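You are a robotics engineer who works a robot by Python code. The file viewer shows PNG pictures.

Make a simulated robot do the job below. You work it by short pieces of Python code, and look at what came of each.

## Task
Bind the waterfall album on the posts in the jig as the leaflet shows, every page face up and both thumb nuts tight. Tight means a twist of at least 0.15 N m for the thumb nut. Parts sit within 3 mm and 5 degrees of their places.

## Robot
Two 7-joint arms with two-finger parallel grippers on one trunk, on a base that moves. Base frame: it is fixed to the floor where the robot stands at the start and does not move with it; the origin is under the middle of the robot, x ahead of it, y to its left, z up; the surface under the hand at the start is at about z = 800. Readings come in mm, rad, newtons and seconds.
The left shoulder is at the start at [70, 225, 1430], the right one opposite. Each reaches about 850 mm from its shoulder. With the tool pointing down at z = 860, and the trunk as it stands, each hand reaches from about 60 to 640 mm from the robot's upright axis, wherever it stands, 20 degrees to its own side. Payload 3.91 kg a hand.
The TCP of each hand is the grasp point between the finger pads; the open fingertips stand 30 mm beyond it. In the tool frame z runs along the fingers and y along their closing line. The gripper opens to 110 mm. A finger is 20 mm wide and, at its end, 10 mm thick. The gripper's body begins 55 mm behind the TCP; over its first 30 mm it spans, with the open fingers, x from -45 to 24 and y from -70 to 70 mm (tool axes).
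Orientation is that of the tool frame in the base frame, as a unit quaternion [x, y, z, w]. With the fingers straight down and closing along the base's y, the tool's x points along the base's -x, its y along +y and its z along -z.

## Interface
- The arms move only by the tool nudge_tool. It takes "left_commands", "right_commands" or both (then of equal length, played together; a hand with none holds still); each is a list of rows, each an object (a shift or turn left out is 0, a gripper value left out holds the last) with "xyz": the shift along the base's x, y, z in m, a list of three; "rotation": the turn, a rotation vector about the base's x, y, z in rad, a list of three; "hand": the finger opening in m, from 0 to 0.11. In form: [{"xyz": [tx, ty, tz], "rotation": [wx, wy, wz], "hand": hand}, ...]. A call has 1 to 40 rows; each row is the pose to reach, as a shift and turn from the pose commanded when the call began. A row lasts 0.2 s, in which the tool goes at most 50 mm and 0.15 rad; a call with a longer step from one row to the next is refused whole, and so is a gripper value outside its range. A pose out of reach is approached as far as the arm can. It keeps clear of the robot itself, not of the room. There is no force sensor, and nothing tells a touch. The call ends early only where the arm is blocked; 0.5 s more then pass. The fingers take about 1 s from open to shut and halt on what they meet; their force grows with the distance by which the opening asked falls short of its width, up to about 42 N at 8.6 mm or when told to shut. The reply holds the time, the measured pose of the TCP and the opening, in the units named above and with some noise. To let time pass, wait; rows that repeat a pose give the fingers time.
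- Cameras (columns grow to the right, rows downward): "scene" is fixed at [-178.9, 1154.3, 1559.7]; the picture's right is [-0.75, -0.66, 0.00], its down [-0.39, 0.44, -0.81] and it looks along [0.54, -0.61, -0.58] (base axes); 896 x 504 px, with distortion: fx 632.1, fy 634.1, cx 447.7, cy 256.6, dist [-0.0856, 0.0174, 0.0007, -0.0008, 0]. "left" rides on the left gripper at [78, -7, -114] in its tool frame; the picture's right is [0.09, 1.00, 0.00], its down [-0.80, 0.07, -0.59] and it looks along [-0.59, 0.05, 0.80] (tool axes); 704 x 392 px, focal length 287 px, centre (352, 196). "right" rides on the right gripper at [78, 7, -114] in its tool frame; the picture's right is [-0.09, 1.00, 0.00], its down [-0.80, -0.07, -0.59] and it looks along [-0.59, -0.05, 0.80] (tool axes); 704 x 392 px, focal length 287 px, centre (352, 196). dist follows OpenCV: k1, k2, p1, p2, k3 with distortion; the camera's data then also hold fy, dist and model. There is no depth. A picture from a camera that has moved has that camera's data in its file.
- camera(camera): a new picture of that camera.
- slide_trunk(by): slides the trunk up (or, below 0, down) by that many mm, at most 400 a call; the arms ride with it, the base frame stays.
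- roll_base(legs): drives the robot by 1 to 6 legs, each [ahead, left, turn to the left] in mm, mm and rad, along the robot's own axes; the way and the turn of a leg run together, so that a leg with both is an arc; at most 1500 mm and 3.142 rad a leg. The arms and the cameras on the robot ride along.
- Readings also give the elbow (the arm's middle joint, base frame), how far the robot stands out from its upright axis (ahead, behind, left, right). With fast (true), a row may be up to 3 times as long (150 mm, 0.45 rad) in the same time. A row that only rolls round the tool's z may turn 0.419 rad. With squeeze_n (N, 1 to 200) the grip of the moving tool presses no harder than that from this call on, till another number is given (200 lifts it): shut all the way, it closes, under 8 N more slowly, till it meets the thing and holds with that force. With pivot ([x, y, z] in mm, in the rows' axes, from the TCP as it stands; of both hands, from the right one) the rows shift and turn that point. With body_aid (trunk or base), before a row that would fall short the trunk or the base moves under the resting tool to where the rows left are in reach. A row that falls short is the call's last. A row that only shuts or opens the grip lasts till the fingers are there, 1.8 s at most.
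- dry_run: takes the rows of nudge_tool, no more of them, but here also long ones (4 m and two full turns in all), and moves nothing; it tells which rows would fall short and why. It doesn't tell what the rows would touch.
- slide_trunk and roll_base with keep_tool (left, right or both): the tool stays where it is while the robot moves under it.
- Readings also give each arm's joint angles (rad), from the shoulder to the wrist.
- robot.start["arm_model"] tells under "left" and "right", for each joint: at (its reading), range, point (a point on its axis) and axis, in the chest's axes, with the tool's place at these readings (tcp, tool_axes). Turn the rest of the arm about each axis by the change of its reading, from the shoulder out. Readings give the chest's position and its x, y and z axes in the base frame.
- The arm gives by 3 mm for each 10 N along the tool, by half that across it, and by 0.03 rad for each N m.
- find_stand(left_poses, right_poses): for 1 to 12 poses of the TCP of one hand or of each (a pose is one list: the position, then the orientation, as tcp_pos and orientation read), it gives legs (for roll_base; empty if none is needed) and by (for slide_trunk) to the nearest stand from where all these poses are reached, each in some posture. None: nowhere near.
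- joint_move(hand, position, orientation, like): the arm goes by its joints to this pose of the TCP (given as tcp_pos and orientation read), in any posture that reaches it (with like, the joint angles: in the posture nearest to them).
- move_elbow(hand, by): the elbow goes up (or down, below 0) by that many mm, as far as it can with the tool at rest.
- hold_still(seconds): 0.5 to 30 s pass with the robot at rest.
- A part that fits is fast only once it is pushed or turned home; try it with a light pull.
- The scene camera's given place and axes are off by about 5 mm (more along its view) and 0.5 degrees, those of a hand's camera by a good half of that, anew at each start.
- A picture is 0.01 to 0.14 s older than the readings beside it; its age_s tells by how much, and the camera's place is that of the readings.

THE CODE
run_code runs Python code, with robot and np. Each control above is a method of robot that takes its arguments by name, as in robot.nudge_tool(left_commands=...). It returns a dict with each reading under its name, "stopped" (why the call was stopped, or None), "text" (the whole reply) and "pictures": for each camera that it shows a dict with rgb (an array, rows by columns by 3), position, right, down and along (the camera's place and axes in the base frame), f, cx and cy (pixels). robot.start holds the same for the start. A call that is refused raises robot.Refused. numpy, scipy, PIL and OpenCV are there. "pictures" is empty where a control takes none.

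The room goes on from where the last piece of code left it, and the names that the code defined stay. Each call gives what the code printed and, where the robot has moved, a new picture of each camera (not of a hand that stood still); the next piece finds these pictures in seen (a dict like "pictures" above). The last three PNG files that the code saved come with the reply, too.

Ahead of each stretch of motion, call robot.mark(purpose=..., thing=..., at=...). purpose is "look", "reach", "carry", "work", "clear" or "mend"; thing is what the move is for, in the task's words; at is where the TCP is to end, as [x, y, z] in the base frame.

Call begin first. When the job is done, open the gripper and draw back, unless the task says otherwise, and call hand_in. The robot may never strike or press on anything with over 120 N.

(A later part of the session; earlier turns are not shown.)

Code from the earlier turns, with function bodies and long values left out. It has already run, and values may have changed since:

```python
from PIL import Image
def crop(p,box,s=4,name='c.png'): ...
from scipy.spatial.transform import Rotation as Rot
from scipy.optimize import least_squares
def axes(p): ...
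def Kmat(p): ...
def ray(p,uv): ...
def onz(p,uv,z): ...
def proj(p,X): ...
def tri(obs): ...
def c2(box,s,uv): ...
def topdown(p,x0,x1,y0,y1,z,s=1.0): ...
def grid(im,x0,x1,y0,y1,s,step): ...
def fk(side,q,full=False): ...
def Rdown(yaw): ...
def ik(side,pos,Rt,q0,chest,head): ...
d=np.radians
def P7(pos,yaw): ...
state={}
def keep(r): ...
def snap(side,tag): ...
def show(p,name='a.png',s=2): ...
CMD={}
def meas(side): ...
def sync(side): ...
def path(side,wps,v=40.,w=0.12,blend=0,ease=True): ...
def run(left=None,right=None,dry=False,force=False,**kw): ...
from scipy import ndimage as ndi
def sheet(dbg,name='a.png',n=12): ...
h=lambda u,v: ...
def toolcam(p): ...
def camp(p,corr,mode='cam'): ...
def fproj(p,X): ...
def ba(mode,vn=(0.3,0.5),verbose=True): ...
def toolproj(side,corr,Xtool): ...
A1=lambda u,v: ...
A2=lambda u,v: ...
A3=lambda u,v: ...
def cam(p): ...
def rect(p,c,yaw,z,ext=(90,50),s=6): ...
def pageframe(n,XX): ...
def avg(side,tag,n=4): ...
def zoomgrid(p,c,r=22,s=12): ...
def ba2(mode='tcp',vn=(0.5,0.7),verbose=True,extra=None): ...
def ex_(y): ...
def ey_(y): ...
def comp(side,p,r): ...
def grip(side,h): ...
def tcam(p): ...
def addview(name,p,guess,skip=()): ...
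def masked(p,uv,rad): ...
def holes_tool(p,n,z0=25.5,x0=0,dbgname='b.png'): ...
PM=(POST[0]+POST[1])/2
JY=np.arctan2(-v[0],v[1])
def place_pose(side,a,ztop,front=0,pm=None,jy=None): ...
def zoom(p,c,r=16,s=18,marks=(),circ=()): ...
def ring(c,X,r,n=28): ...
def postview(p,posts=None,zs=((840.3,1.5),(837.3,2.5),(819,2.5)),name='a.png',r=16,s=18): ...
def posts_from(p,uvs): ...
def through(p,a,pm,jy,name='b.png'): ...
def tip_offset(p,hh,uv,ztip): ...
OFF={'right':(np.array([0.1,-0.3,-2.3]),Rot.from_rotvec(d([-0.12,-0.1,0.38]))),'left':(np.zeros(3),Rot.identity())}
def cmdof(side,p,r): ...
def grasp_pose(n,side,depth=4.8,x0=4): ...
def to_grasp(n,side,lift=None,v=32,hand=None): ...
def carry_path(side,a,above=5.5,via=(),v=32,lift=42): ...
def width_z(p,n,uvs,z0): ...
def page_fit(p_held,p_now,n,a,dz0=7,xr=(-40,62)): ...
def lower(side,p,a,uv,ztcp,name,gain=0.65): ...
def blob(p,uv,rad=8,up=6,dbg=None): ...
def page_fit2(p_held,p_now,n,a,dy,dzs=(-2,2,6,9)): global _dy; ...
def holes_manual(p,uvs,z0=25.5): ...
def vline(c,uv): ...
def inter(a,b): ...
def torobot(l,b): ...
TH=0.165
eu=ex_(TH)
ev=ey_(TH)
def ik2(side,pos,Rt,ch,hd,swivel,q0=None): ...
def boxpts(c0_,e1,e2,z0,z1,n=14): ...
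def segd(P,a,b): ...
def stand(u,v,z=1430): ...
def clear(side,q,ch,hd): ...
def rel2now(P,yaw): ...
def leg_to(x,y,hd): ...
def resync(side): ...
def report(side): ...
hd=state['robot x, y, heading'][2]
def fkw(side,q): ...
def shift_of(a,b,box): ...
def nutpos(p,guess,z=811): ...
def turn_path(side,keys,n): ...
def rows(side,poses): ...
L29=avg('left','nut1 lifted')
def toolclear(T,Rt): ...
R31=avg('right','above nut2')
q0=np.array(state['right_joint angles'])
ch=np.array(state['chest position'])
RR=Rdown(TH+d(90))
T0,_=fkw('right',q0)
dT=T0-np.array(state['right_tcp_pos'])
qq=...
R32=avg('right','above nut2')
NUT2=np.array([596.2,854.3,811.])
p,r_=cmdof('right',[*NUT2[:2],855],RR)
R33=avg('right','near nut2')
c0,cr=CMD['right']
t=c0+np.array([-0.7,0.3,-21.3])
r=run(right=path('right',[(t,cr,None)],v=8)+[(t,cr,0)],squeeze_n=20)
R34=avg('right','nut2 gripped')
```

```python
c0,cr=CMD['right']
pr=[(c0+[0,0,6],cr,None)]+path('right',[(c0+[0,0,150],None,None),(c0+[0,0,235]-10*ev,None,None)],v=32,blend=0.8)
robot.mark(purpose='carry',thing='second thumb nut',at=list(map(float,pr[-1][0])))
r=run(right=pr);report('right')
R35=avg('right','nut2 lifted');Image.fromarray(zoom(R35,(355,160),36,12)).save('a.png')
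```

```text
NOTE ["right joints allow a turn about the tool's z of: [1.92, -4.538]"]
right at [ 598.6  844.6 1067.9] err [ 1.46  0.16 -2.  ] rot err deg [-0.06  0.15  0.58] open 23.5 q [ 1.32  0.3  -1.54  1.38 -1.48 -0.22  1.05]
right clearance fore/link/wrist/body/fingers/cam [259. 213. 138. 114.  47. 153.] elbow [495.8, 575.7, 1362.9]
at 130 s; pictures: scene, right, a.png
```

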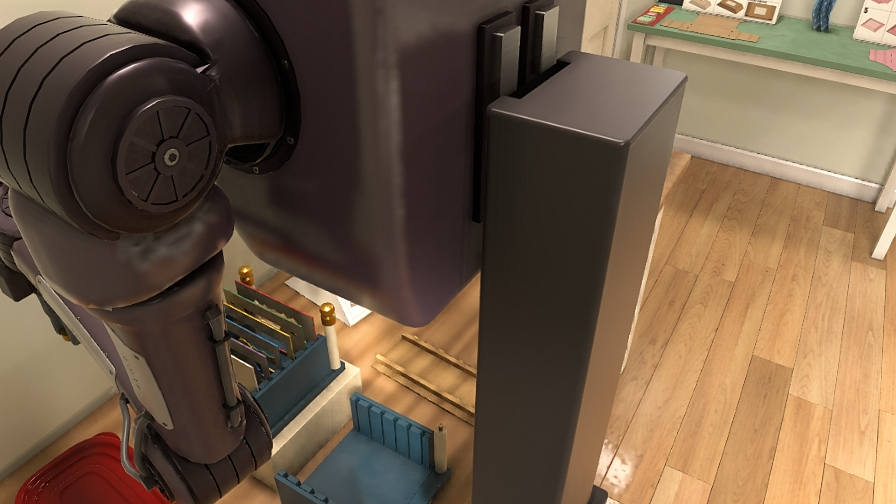

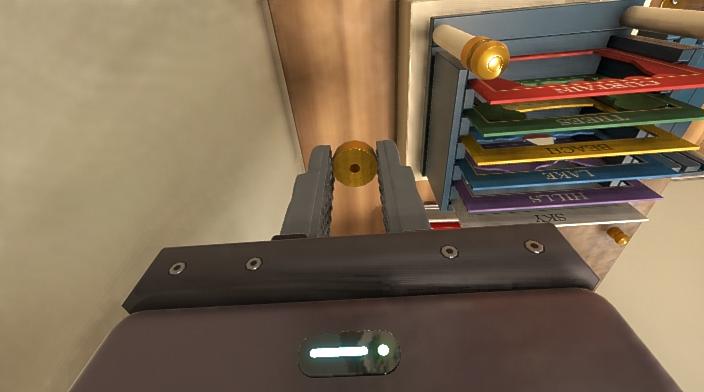

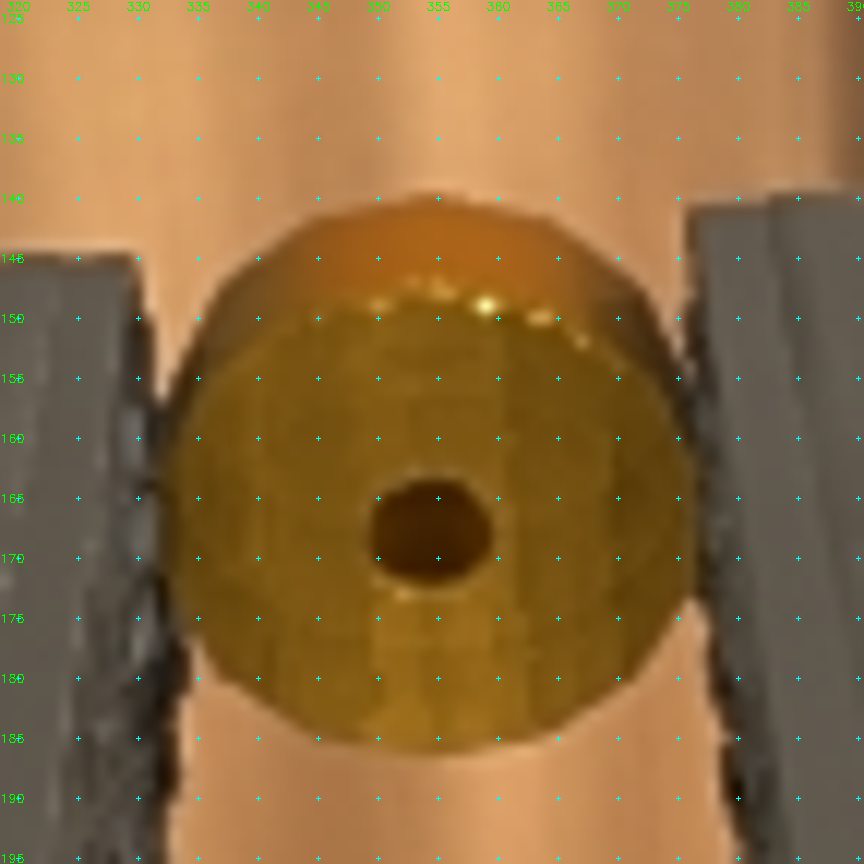

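```python
P1=np.array([270.6,438.0,840.3]);P2=np.array([287.9,339.5,840.3])
for ahead in (340,380,420):
    b=PM*[1,1,0]-ahead*eu;chs=b+5*eu+[0,0,1435];print(ahead,b)
    for side,P,swvs in (('left',P1,(0,15)),('right',P2,(70,95,115))):
        for swv in swvs:
            q,e,s_=ik2(side,[P[0],P[1],866],Rdown(TH+d(90)),chs,TH,swv,np.array(state[side+'_joint angles']) if side=='right' else np.array([0,0,-0.3,1.5,0,-1.3,1.8]));print('  ',side,swv,q,round(e,1))
BJ=PM*[1,1,0]-390*eu
x0,y0_,h0=state['robot x, y, heading']
for side in ('left','right'):
    print(side,np.min([clear(side,np.array(state[side+'_joint angles']),np.array([x0,y0_,0])*(1-s)+BJ*s+5*eu+[0,0,1435],h0)[0] for s in np.linspace(0,1,25)],0).round())
```

```text
340 [-56.06 332.76   0.  ]
   left 0 [-0.15  0.09 -0.56  1.57  0.   -1.4   2.14] 0.0
   left 15 [ 0.01  0.2  -0.6   1.5  -0.81 -1.33  2.98] 0.0
   right 70 [ 0.69  0.38 -1.47  1.42 -1.12 -0.75  0.83] 0.0
   right 95 [ 1.    0.31 -1.92  1.46 -0.98 -0.48  1.1 ] 0.0
   right 115 [ 1.22  0.18 -2.25  1.49 -0.82 -0.29  1.32] 0.0
380 [-95.52 326.19   0.  ]
   left 0 [-0.06  0.03 -0.51  1.47  0.   -1.4   2.08] 0.0
   left 15 [ 0.09  0.14 -0.54  1.39 -0.78 -1.33  2.88] 0.0
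   right 70 [ 0.7   0.33 -1.39  1.29 -1.14 -0.72  0.72] 0.0
   right 95 [ 0.99  0.29 -1.84  1.33 -1.01 -0.44  0.99] 0.0
   right 115 [ 1.2   0.18 -2.18  1.37 -0.85 -0.23  1.22] 0.0
420 [-134.97  319.62    0.  ]
   left 0 [ 0.05 -0.03 -0.46  1.34  0.   -1.4   2.03] 0.0
   left 15 [ 0.18  0.08 -0.5   1.27 -0.72 -1.33  2.76] 0.0
   right 70 [ 0.72  0.26 -1.31  1.14 -1.14 -0.71  0.6 ] 0.0
   right 95 [ 0.98  0.24 -1.76  1.17 -1.03 -0.4   0.87] 0.0
   right 115 [ 1.18  0.16 -2.11  1.21 -0.89 -0.17  1.11] 0.0
left [149. 163. 128. 119.  34. 161.]
right [244. 191. 125.  93.  31. 125.]
at 130 s; pictures: none, as the robot has not moved
```

```python
lg=leg_to(-95.5,326.2,TH);print(lg)
robot.mark(purpose='carry',thing='thumb nuts',at=[395,378,1068])
r=keep(robot.roll_base(legs=[lg]));print(r['text'])
L30=avg('left','back');R36=avg('right','back');show(R36)
```

```text
[-275.7623368458707, -444.64536832998124, 0.010000000000000009]
clock: 133.8
left_tcp_pos: [326.6, 553.7, 1074.2]
left_orientation: [0.765, -0.644, 0.0, -0.001]
left_opening: 23.9
left_joint angles: [0.07, -0.042, -0.148, 1.916, -0.079, -1.988, 1.798]
left_elbow: [-17.7, 551.6, 1136.1]
right_tcp_pos: [404.2, 359.9, 1068.1]
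right_orientation: [0.766, -0.643, -0.003, 0.001]
right_opening: 23.5
right_joint angles: [1.319, 0.305, -1.539, 1.381, -1.478, -0.225, 1.049]
right_elbow: [307.2, 92.3, 1365.3]
trunk travel left (down, up): [-930.0, 10.0]
robot x, y, heading: [-94.6, 327.7, 0.164]
stands out: [568.0, 265.0, 282.0, 363.0]
chest position: [-85.0, 326.9, 1435.0]
chest axes: [[0.9866, 0.1629, -0.0038], [-0.1629, 0.9866, 0.0003], [0.0038, 0.0003, 1.0]]
at 134 s; pictures: scene, right, left, a.png
```

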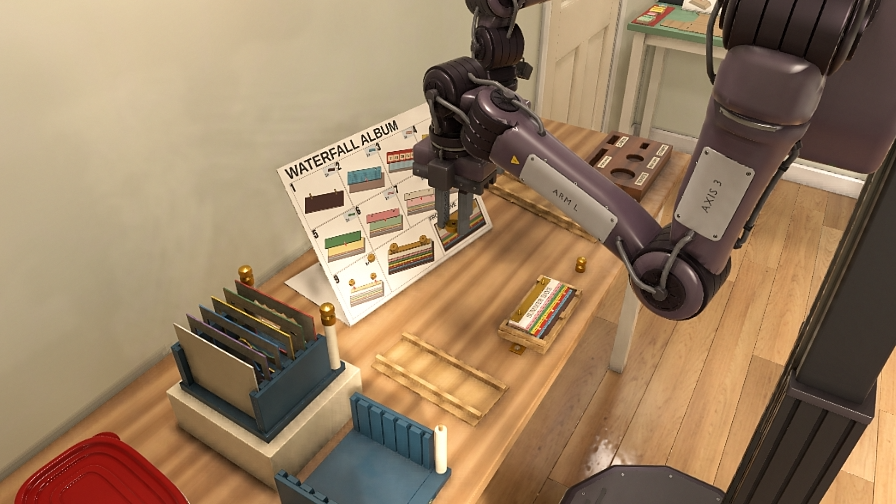

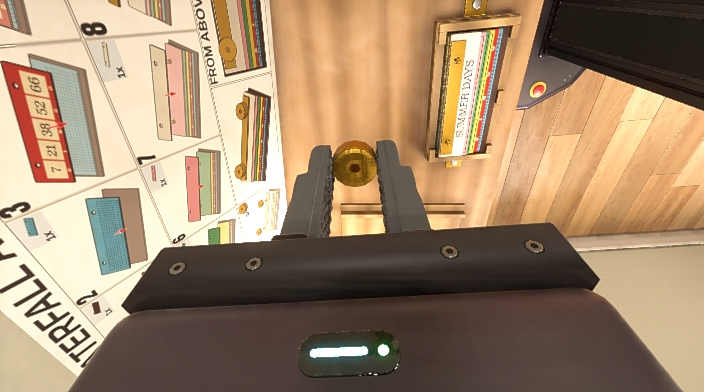

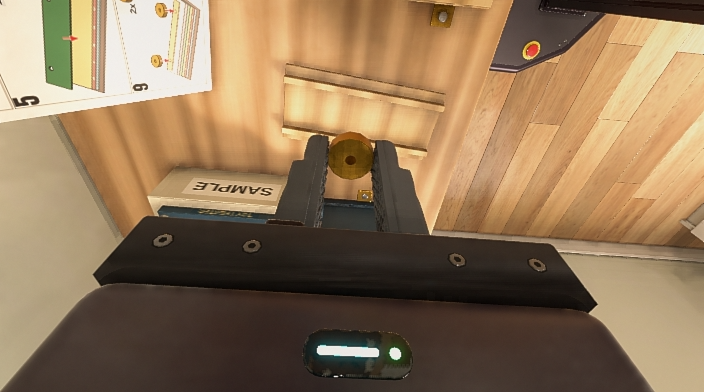

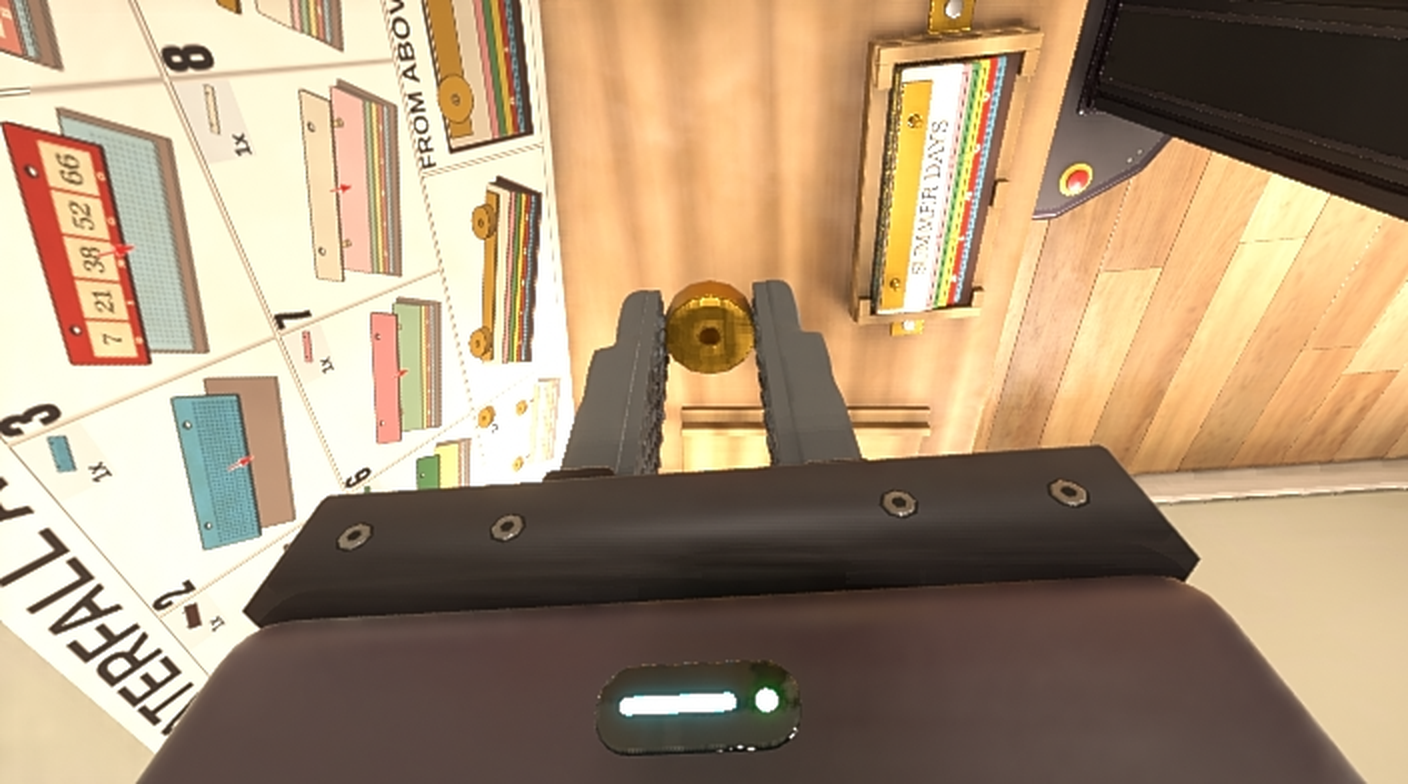

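```python
resync('left');resync('right')
def yaw_of(Rt): return np.degrees((Rt*Rdown(0).inv()).as_rotvec()[2])
NT={}
for side,p_,uv,w in (('right',R35,(354.4,167.8),(331.7,376.9)),('left',L29,(350.1,159.7),(327.3,373.2))):
    tc=tcam(p_)
    for z in (20,21,22):
        e=onz(tc,[(w[0],uv[1]),(w[1],uv[1])],z);print(side,z,onz(tc,uv,z),np.linalg.norm(e[0]-e[1]))
    NT[side]=onz(tc,uv,21.3)
YAW={'right':yaw_of(CMD['right'][1]),'left':yaw_of(CMD['left'][1])};print(YAW)
def over(side,P,yaw,z):
    Rt=Rdown(d(yaw));p=np.array([P[0],P[1],0])-Rt.apply(NT[side]*[1,1,0]);p[2]=z;return cmdof(side,p,Rt)
def spin_path(side,keys,n):
    """keys (t,P,yaw,z): the nut's axis goes through P"""
    T=np.array([k[0] for k in keys],float);P=np.array([[*k[1][:2],k[3]] for k in keys],float);Y=np.array([k[2] for k in keys],float);out=[]
    for t in np.linspace(0,T[-1],n+1)[1:]:
        b=min(1.2*T[-1]/n,t,T[-1]-t);ts=t+np.linspace(-b,b,7);pp=np.array([np.interp(ts,T,P[:,k]).mean() for k in range(3)])
        out.append((*over(side,pp,np.interp(t,T,Y),pp[2]),None))
    return out
mp=meas('right')[0]
keys=[(0,mp,YAW['right'],mp[2]),(1.5,mp+[-4,-1,0],YAW['right']+8,mp[2]-6),(20,P2+[4,1,0],262,950),(25,P2,300,916),(27,P2,305,910)]
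pr=spin_path('right',keys,27);run(right=pr,dry=True)
robot.mark(purpose='carry',thing='second thumb nut',at=[287.9,339.5,910])
r=run(right=pr);YAW['right']=305
R37=avg('right','nut over post');show(R37);postview(R37,[P2],zs=((840.3,1.5),(837.3,2.5),(831,3.6)),name='b.png',r=24,s=18)
```

```text
right 20 [-0.33 -0.02 20.  ] 24.3509264222192
right 21 [-0.92 -0.06 21.  ] 24.533358799774263
right 22 [-1.51 -0.1  22.  ] 24.715791177329326
left 20 [ 1.49 -0.13 20.  ] 23.97455971038717
left 21 [ 0.93 -0.09 21.  ] 24.156499011266366
left 22 [ 0.37 -0.05 22.  ] 24.338438312145566
{'right': np.float64(99.5976013693358), 'left': np.float64(99.97659018367945)}
every row is in reach
NOTE ["right joints allow a turn about the tool's z of: [6.283, -0.873]"]
right at [287.  340.8 909.8] err [-0.33  0.66 -1.4 ] rot err deg [-0.11  0.41  0.25] open 23.5 q [ 1.35  0.2  -2.22  1.56 -0.87 -0.2  -2.23]
tip predicted [354.74 132.53]
at 140 s; pictures: scene, right, a.png, b.png
```

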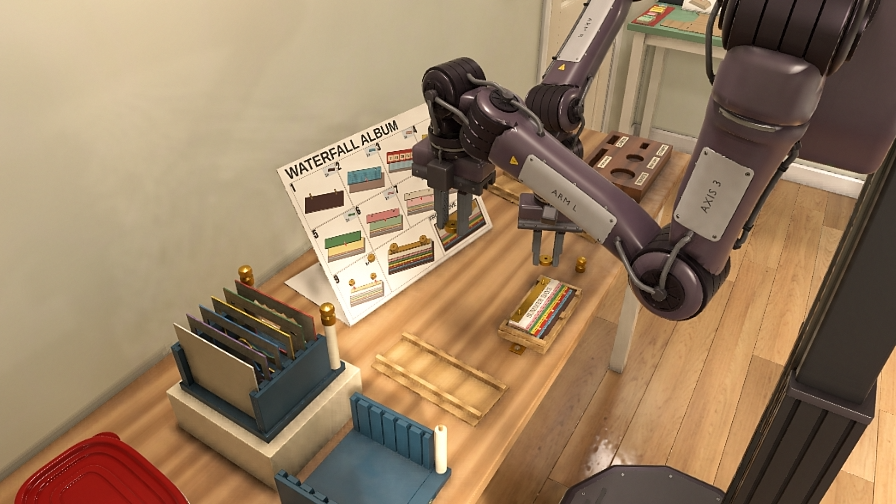

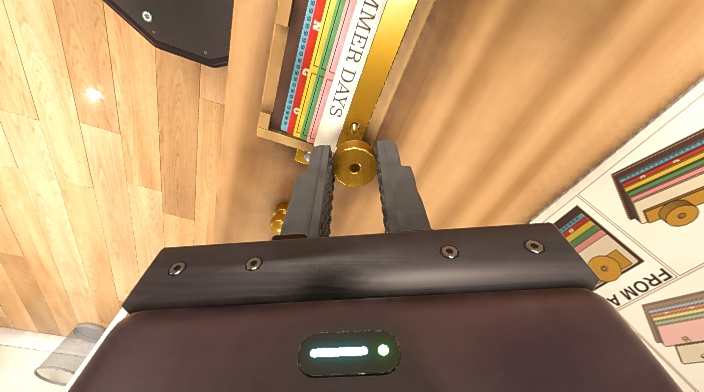

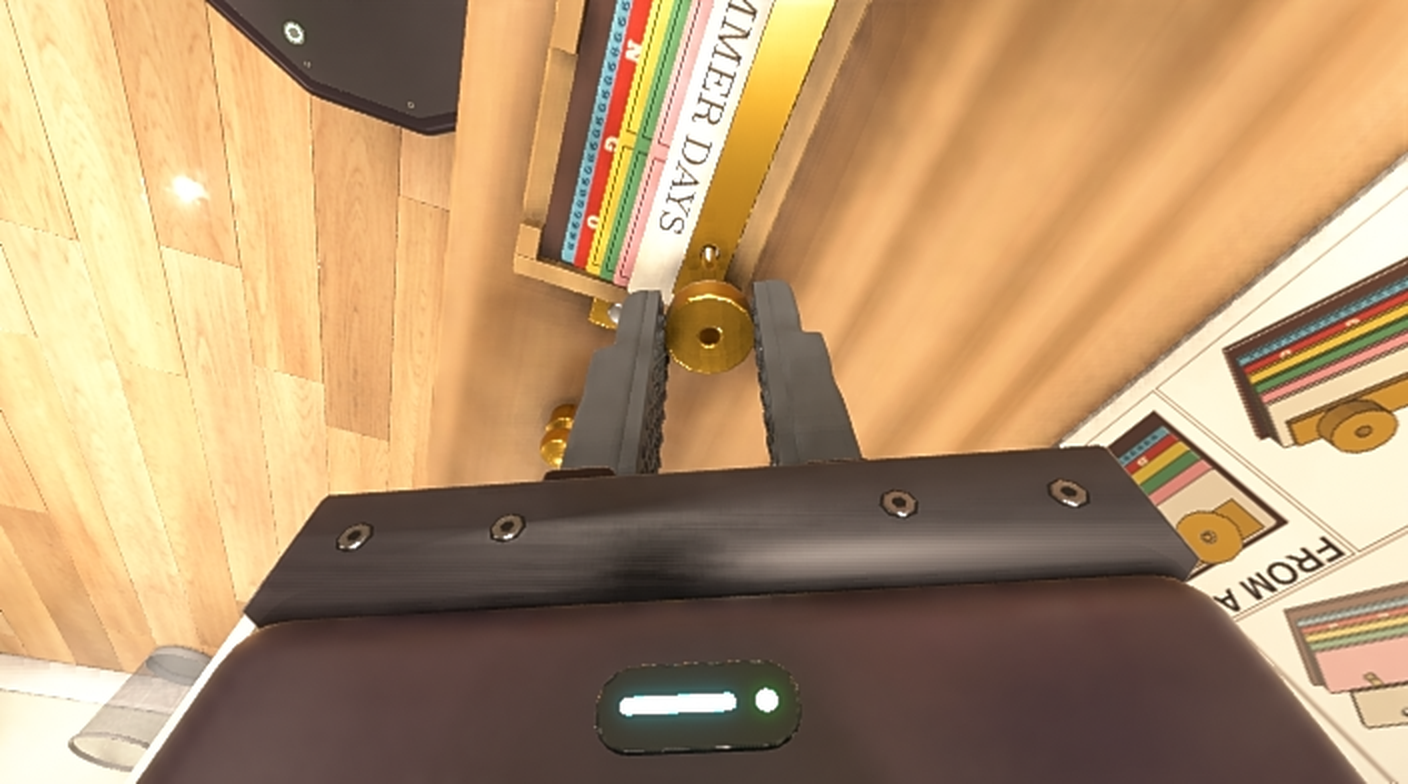

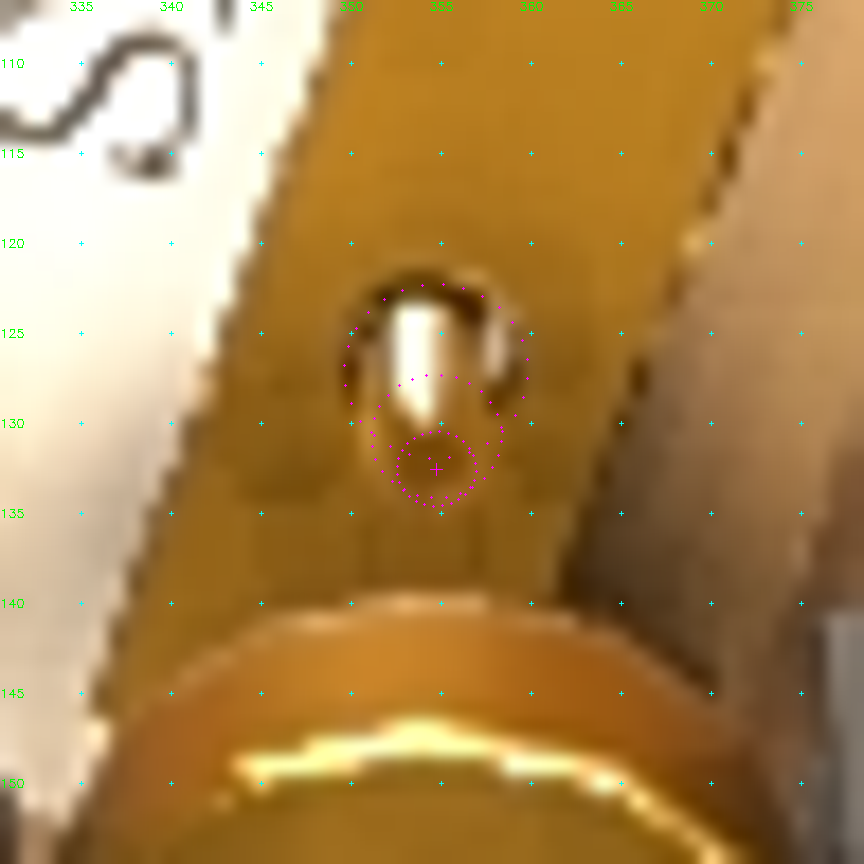

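```python
scC=avg('scene','nut in air',6);Image.fromarray(zoom(scC,(546,262),16,24)).save('c.png')
NT['right']=onz(tcam(R35),(354.4,167.8),19.6);NT['left']=onz(tcam(L29),(350.1,159.7),20.4);print(NT)
Tp=onz(cam(R37),(354.4,132.3),840.3);print('post by readings',Tp)
Rt=Rot.from_quat(R37['quat']);print('post in tool',Rt.inv().apply(Tp-R37['tcp']))
OFF['right']=(np.array([-0.1,0.4,-1.3]),Rot.from_rotvec(d([-0.05,0.2,0.3])))
P2r=np.array([Tp[0],Tp[1],840.3])
robot.mark(purpose='carry',thing='second thumb nut',at=[*map(float,P2r[:2]),879])
r=run(right=[(*over('right',P2r,305,z),None) for z in (905,896,888,882,879)])
R38=avg('right','nut near tip');show(R38)
```

```text
{'right': array([-0.09, -0.  , 19.6 ]), 'left': array([ 1.27, -0.12, 20.4 ])}
post by readings [287.62 339.53 840.3 ]
post in tool [-1.76  0.29 69.49]
NOTE ["right joints allow a turn about the tool's z of: [6.283, -0.873]"]
right at [288.1 339.8 878. ] err [ 0.43  0.59 -2.3 ] rot err deg [0.31 0.4  0.53] open 23.5 q [ 1.26  0.19 -2.21  1.46 -0.84 -0.23 -2.31]
at 141 s; pictures: scene, right, c.png, a.png
```

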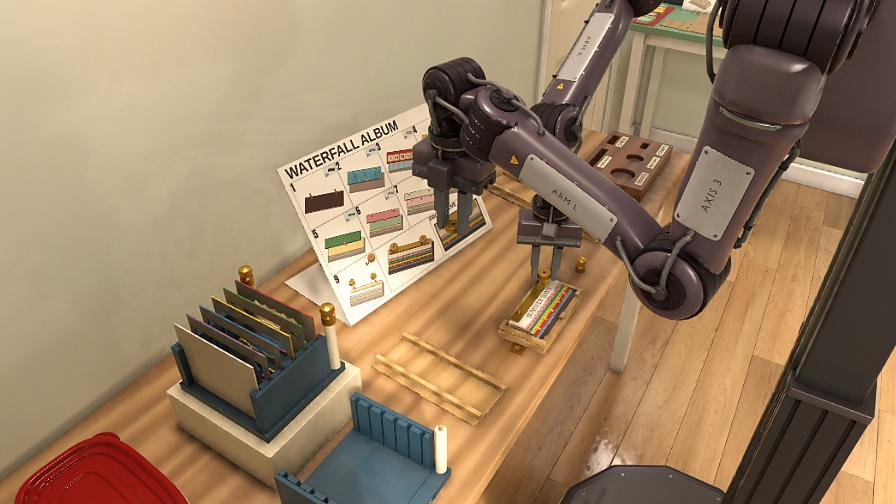

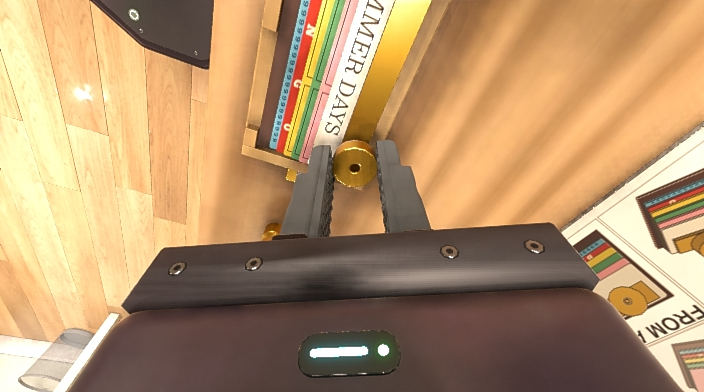

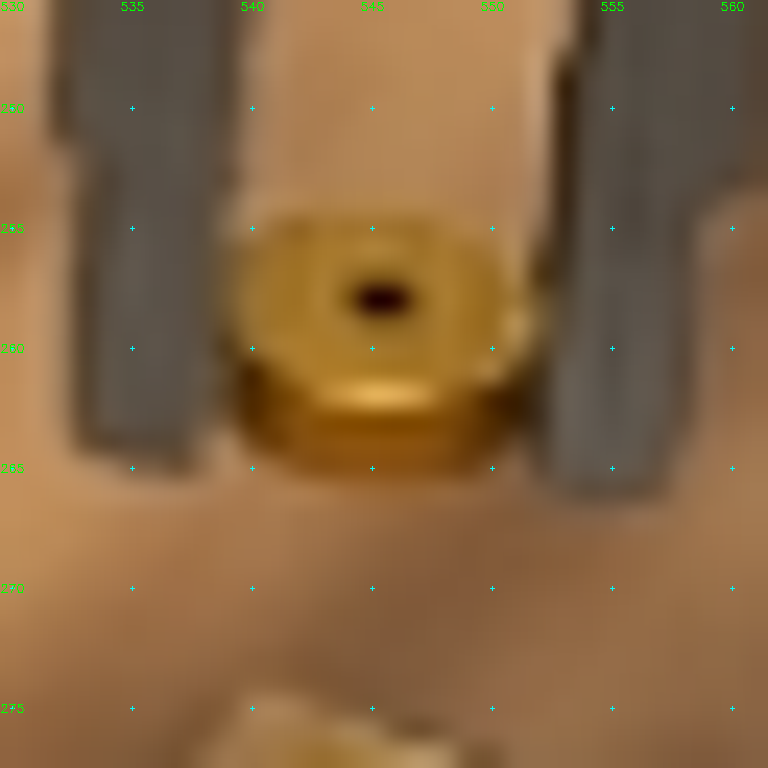

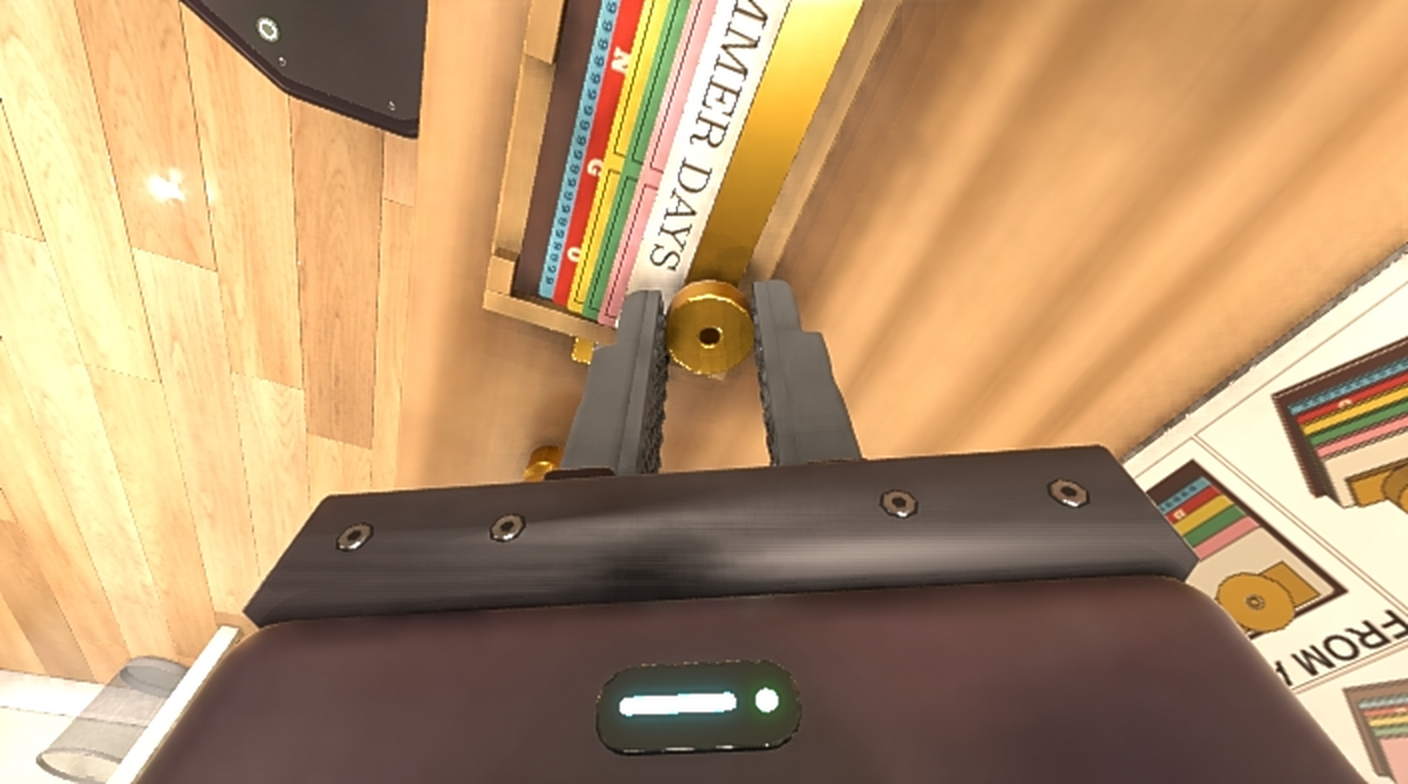

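```python
def strip_pts(P,t0,t1,step=0.5):
    pts_=[]
    for s0,s1,z in ((-22.3,-9.5,828.5),(-28.4,-23.8,826.7),(-34.4,-29.8,824.9),(-40.4,-35.8,823.1),(-45.4,-41.8,821.3),(-50.4,-46.8,819.5)):
        s,t=np.meshgrid(np.arange(s0,s1,step),np.arange(t0,t1,step))
        pts_.append(np.array([P[0],P[1],z])+s.reshape(-1,1)*ex_(JY)+t.reshape(-1,1)*ey_(JY))
    return np.vstack(pts_)
def hp(p,b):
    g=ndi.gaussian_filter(p['rgb'].astype('f4').mean(2),b);g=g-ndi.gaussian_filter(g,5);return g/(np.sqrt(ndi.gaussian_filter(g*g,7))+4)
def free(p,uv):
    u,v=uv.T;o=p['open']
    return (v>2)&(u>2)&(u<701)&((v<126)|((v<215)&(np.abs(u-352)>o+28+(v-126)*0.42+18)))
def track(ref,p,P,t0,t1,prior=(1.5,4.0),quiet=False):
    X=strip_pts(P,t0,t1);cr_=cam(ref);uv0=fproj(cr_,X);ok=free(ref,uv0)&free(p,fproj(cam(p),X));X=X[ok];uv0=uv0[ok]
    def posed(x):
        q=dict(p);q['tcp']=p['tcp']+x[:3];q['quat']=(Rot.from_rotvec(x[3:]/1000)*Rot.from_quat(p['quat'])).as_quat();return q
    x=np.zeros(6)
    for b in (2.5,1.3,0.8):
        g0=ndi.map_coordinates(hp(ref,b),uv0.T[::-1],order=1);g1=hp(p,b)
        def f(x):
            uv=fproj(cam(posed(x)),X);return np.r_[(ndi.map_coordinates(g1,uv.T[::-1],order=1,mode='nearest')-g0)/3,x[:3]/prior[0],x[3:]/prior[1]]
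        s=least_squares(f,x,jac='3-point',loss='soft_l1');x=s.x
    q=posed(x)
    if not quiet: print('true tcp',q['tcp'],'vs readings',x[:3],'mrad',x[3:],'n',len(X),'rms',round(float(np.sqrt(np.mean(s.fun[:-6]**2))*3),2))
    return q
def nut_vs_post(q,P):
    Rt=Rot.from_quat(q['quat']);n=q['tcp']+Rt.apply(NT[q['side']]+[0,0,14]);print('nut foot - post',(n-P)[:2],'z of tool+34',round(n[2],2));return (P-n)*[1,1,0]
q38=track(R37,R38,P2r,-22,75);e=nut_vs_post(q38,P2r)
```

```text
true tcp [287.33 340.34 878.05] vs readings [-0.77  0.54  0.05] mrad [-0.24 -0.59  6.77] n 9847 rms 0.17
nut foot - post [-0.33  0.93] z of tool+34 844.45
at 141 s; pictures: none, as the robot has not moved
```

```python
PC={'right':P2r+0.6*e}
robot.mark(purpose='carry',thing='second thumb nut',at=[*map(float,P2r[:2]),873])
r=run(right=[(*over('right',PC['right'],305,z),None) for z in (878,876.5,875,873.5)])
R39=avg('right','nut on tip');q39=track(R37,R39,P2r,-22,75);e=nut_vs_post(q39,P2r);Image.fromarray(zoom(R39,(355,160),36,12)).save('a.png')
```

```text
NOTE ["right joints allow a turn about the tool's z of: [6.283, -0.873]"]
right at [287.4 340.  873.5] err [-0.46  1.35 -1.3 ] rot err deg [0.31 0.4  0.53] open 23.5 q [ 1.25  0.18 -2.22  1.44 -0.83 -0.23 -2.32]
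true tcp [286.92 340.13 872.79] vs readings [-0.48  0.13 -0.71] mrad [-0.56 -0.51  6.51] n 9554 rms 0.18
nut foot - post [-0.74  0.71] z of tool+34 839.19
at 142 s; pictures: scene, right, a.png
```

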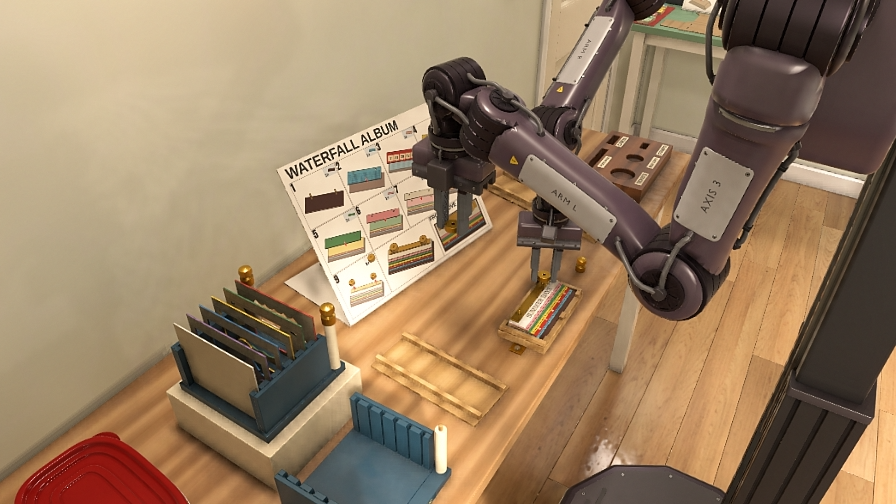

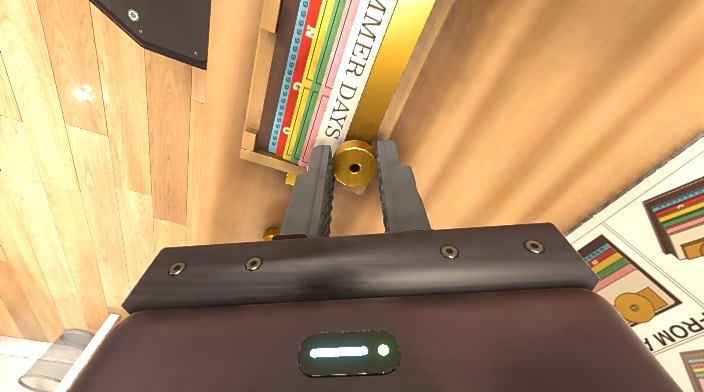

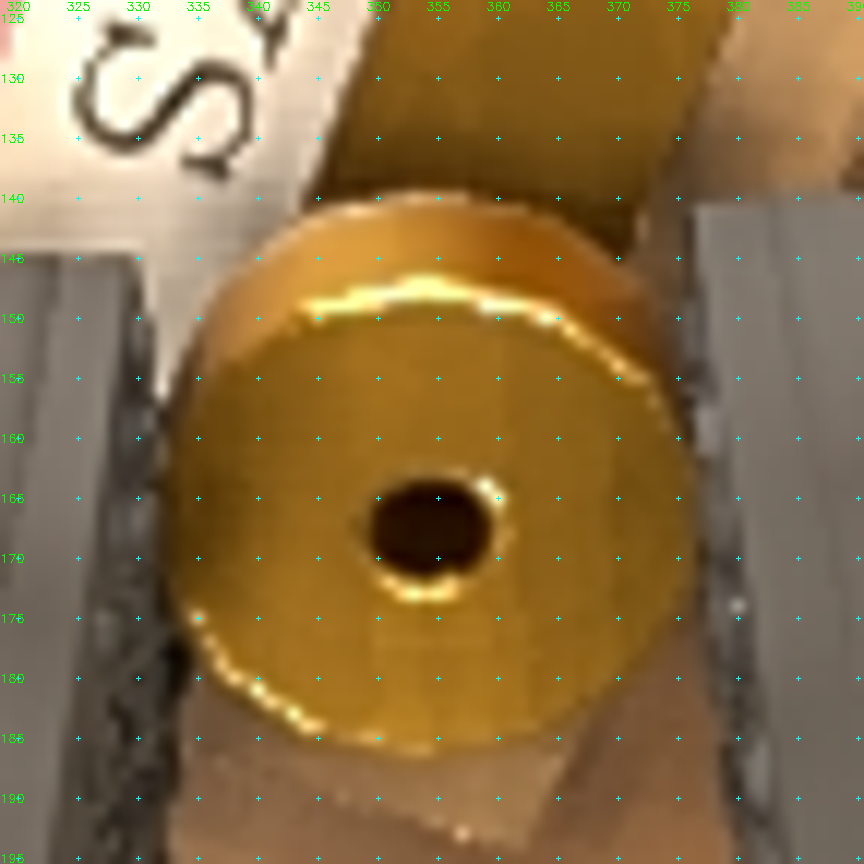

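```python
PC['right']=PC['right']+0.6*e
robot.mark(purpose='carry',thing='second thumb nut',at=[*map(float,P2r[:2]),870.5])
r=run(right=[(*over('right',PC['right'],305,z),None) for z in (872.7,871.6,870.5)])
R40=avg('right','nut on tip');q40=track(R37,R40,P2r,-22,75);e=nut_vs_post(q40,P2r);print(blob(R40,(354.4,167.8),10)[0],blob(R38,(354.4,167.8),10)[0])
```

```text
NOTE ["right joints allow a turn about the tool's z of: [6.283, -0.873]"]
right at [287.4 339.6 869.8] err [-0.91  1.38 -2.  ] rot err deg [0.36 0.24 0.53] open 23.5 q [ 1.24  0.18 -2.22  1.43 -0.82 -0.23 -2.33]
true tcp [287.16 339.65 870.06] vs readings [-0.24  0.05  0.26] mrad [-1.48  0.28  7.43] n 9412 rms 0.19
nut foot - post [-0.44  0.23] z of tool+34 836.46
[354.82 168.09] [354.79 168.1 ]
at 143 s; pictures: scene
```

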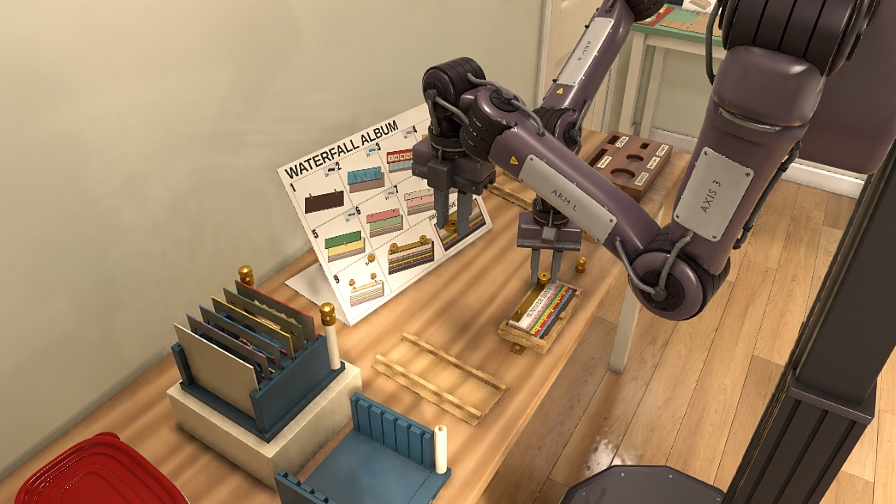

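```python
PC['right']=PC['right']+0.4*e
robot.mark(purpose='carry',thing='second thumb nut',at=[*map(float,P2r[:2]),868])
r=run(right=[(*over('right',PC['right'],305,z),None) for z in (869.6,868.8,868)])
R41=avg('right','nut on tip');q41=track(R37,R41,P2r,-22,75);e=nut_vs_post(q41,P2r);print(blob(R41,(354.4,167.8),10)[0])
```

```text
NOTE ["right joints allow a turn about the tool's z of: [6.283, -0.873]"]
right at [287.3 338.8 869. ] err [-1.19  0.67 -0.3 ] rot err deg [0.36 0.5  0.69] open 23.5 q [ 1.24  0.18 -2.22  1.42 -0.82 -0.23 -2.33]
true tcp [287.32 339.94 868.17] vs readings [ 0.02  1.14 -0.83] mrad [-0.99 -0.57  4.18] n 9388 rms 0.19
nut foot - post [-0.4   0.54] z of tool+34 834.57
[354.85 167.97]
at 144 s; pictures: scene
```

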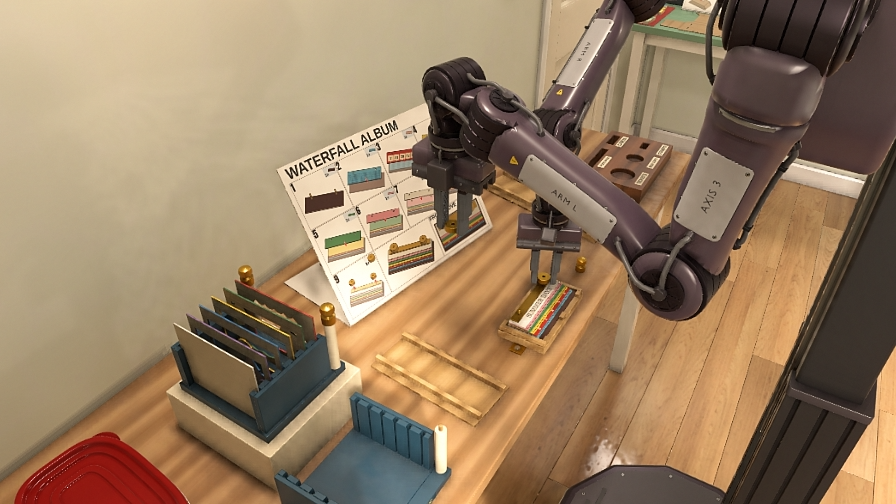

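```python
def roll_rows(side,deg,step=0.36,hand=None,pos=None):
    """pure roll about the tool's z; + = clockwise seen from above"""
    p0,r0=CMD[side] if pos is None else pos
    n=int(np.ceil(abs(d(deg))/step+1.0));wt=np.ones(n);wt[0]=0.5;wt[-1]=0.5
    return [(p0,r0*Rot.from_rotvec([0,0,a_]),hand) for a_ in np.cumsum(wt)/wt.sum()*d(deg)]
p0,r0=over('right',PC['right'],305,867.2)
pr=[(p0,r0,None)]+roll_rows('right',296,pos=(p0,r0));run(right=pr,dry=True)
robot.mark(purpose='work',thing='second thumb nut',at=[*map(float,P2r[:2]),867])
r=run(right=pr);YAW['right']=305-296
R42=avg('right','stroke 1');show(R42);Image.fromarray(zoom(R42,(355,160),36,12)).save('b.png')
q42=track(R37,R42,P2r,-22,75);e=nut_vs_post(q42,P2r);print(blob(R42,(354.4,167.8),10)[0])
```

```text
every row is in reach
NOTE ["right joints allow a turn about the tool's z of: [3.142, -6.109]"]
right at [286.6 339.  867.8] err [-1.89  0.87 -0.7 ] rot err deg [-0.39  0.17  0.47] open 22.4 q [ 0.29  0.24 -0.79  1.34 -1.12 -1.16  1.84]
true tcp [286.82 339.66 865.92] vs readings [ 0.22  0.66 -1.88] mrad [ 0.28 -0.17 20.87] n 10529 rms 0.34
nut foot - post [-0.68 -0.05] z of tool+34 832.32
[354.82 169.17]
at 147 s; pictures: scene, right, a.png, b.png
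```

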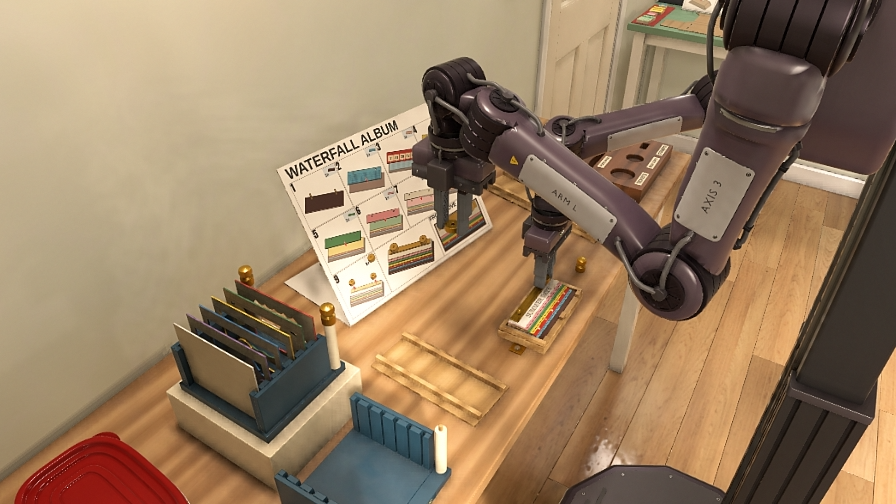

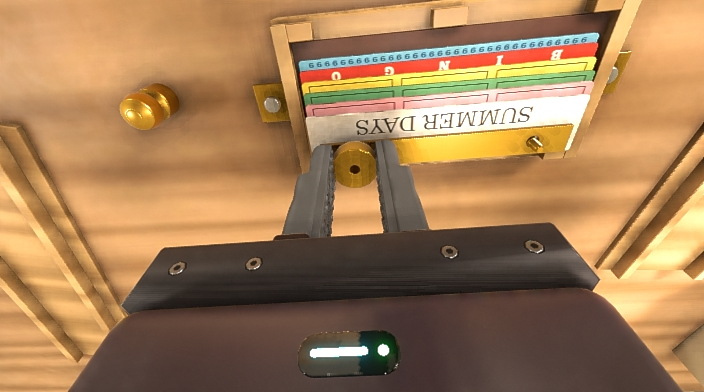

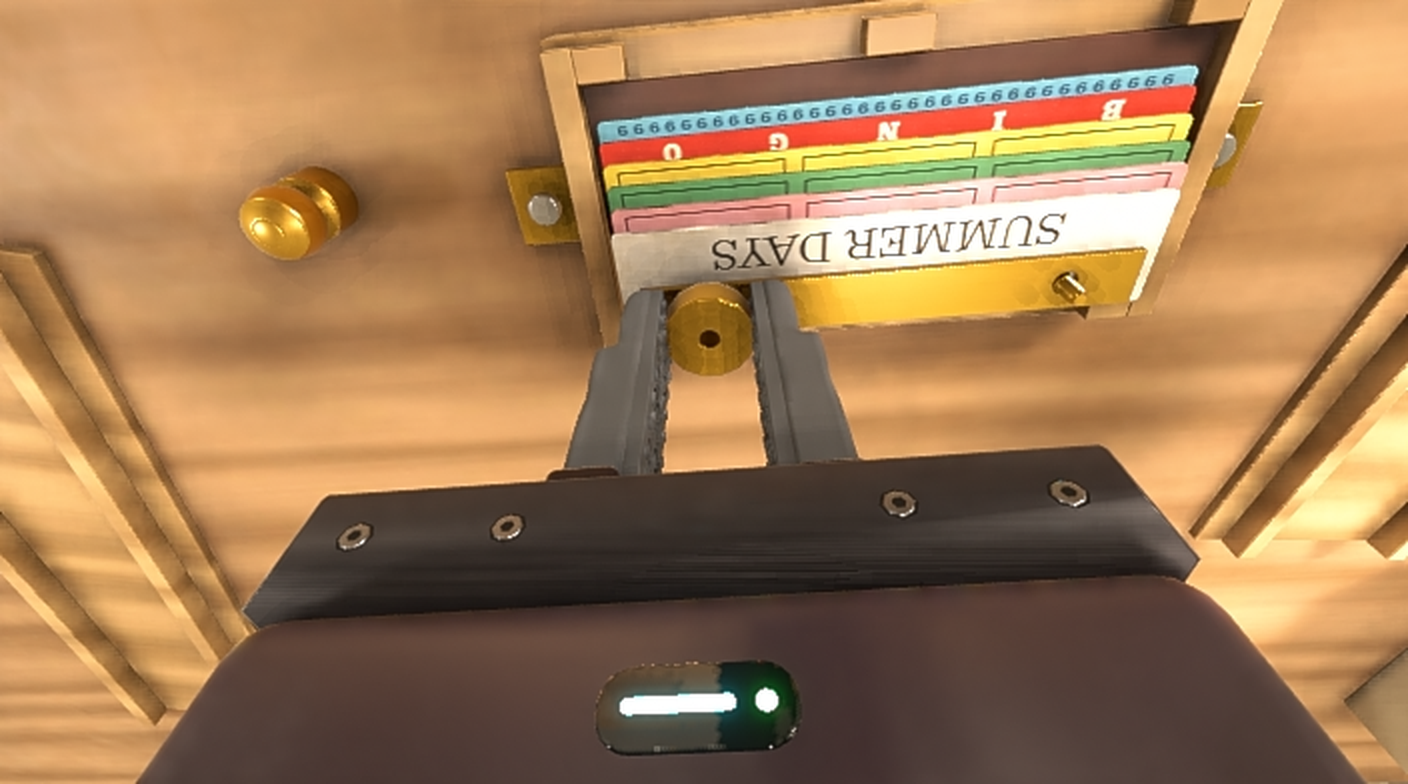

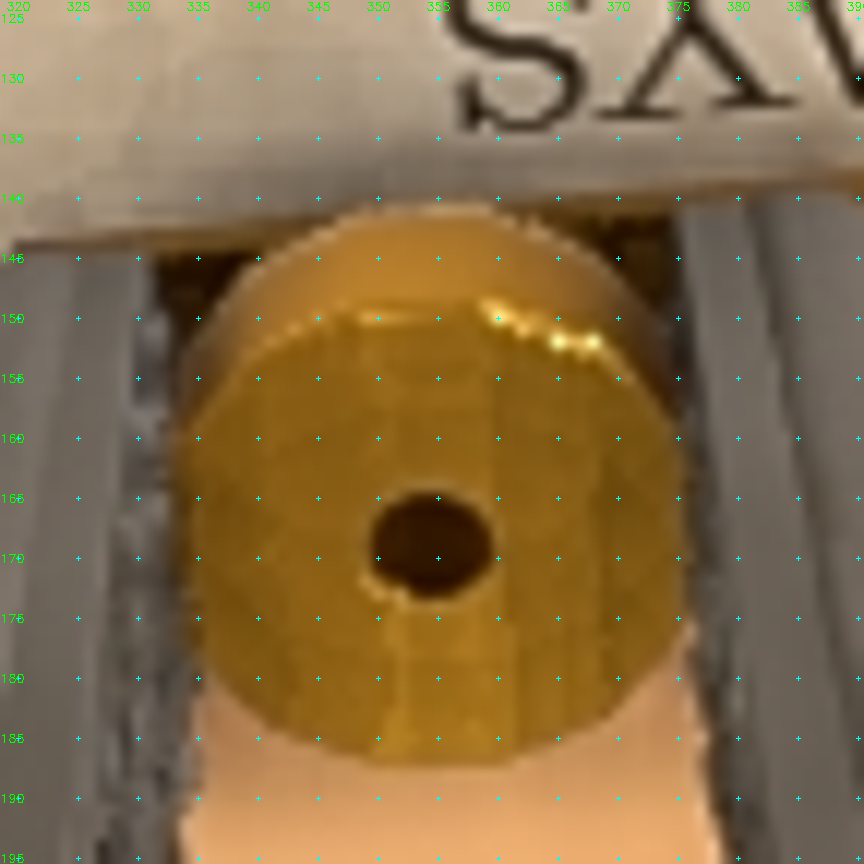

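```python
def nut_outline(p,z=None,c0=None,plot=None):
    """fit a 14-gon to the rim's silhouette (far top edge and near bottom edge); returns centre and facet phase"""
    side=p['side'];tc=tcam(p);z=NT[side][2] if z is None else z
    uv=blob(p,fproj(tc,NT[side] if c0 is None else c0),10)[0];c=onz(tc,uv,z)
    img=p['rgb'].astype('f4');A=[];Rr=[]
    angs=np.r_[np.arange(130,231,1.5),np.arange(-48,49,1.5)];rs=np.arange(10.3,14.2,0.05)
    for a_ in angs:
        zz=z if 90<a_<270 else z+9.3
        X=np.c_[c[0]+rs*np.cos(d(a_)),c[1]+rs*np.sin(d(a_)),zz+0*rs];u=fproj(tc,X)
        v=np.stack([ndi.map_coordinates(img[...,k],u.T[::-1],order=3,prefilter=False) for k in range(3)],1)
        g=np.linalg.norm(np.gradient(v,axis=0),axis=1)**3;Rr.append((g*rs).sum()/g.sum())
    Rr=np.array(Rr);t=d(angs);far=((angs>90)&(angs<270))*1.0;out={}
    for N in (12,14,16):
        M=np.c_[np.cos(N*t),np.sin(N*t),far,1-far,far*np.cos(t),(1-far)*np.cos(t),far*np.sin(t),(1-far)*np.sin(t)]
        co,*_=np.linalg.lstsq(M,Rr,rcond=None);out[N]=(round(float(np.hypot(*co[:2])),3),round(float(np.degrees(np.arctan2(co[1],co[0]))/N),1),round(float(np.std(Rr-M@co)),3))
    print(p['tag'],'centre',c[:2],'(amp, vertex angle deg, rms)',out);return out[14][1]
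for p_ in (R35,R38,R41,R42,L29): nut_outline(p_)
Image.fromarray(np.hstack([zoom(R42,(535,143),16,18),zoom(seen['scene'],(545,280),16,18)])).save('a.png')
```

```text
nut2 lifted centre [-0.61 -0.14] (amp, vertex angle deg, rms) {12: (0.085, 5.3, 0.07), 14: (0.108, 5.2, 0.051), 16: (0.05, 4.6, 0.084)}
nut near tip centre [-0.3   0.19] (amp, vertex angle deg, rms) {12: (0.051, -2.8, 0.243), 14: (0.123, 2.2, 0.23), 16: (0.114, 2.2, 0.233)}
nut on tip centre [-0.22  0.23] (amp, vertex angle deg, rms) {12: (0.114, 4.9, 0.381), 14: (0.063, -0.4, 0.386), 16: (0.077, -10.7, 0.385)}
stroke 1 centre [-0.96  0.15] (amp, vertex angle deg, rms) {12: (0.071, -5.7, 0.129), 14: (0.061, -8.1, 0.131), 16: (0.042, -9.9, 0.135)}
nut1 lifted centre [ 1.07 -0.18] (amp, vertex angle deg, rms) {12: (0.093, -8.6, 0.089), 14: (0.124, -7.8, 0.068), 16: (0.084, -6.8, 0.093)}
at 147 s; pictures: a.png
```

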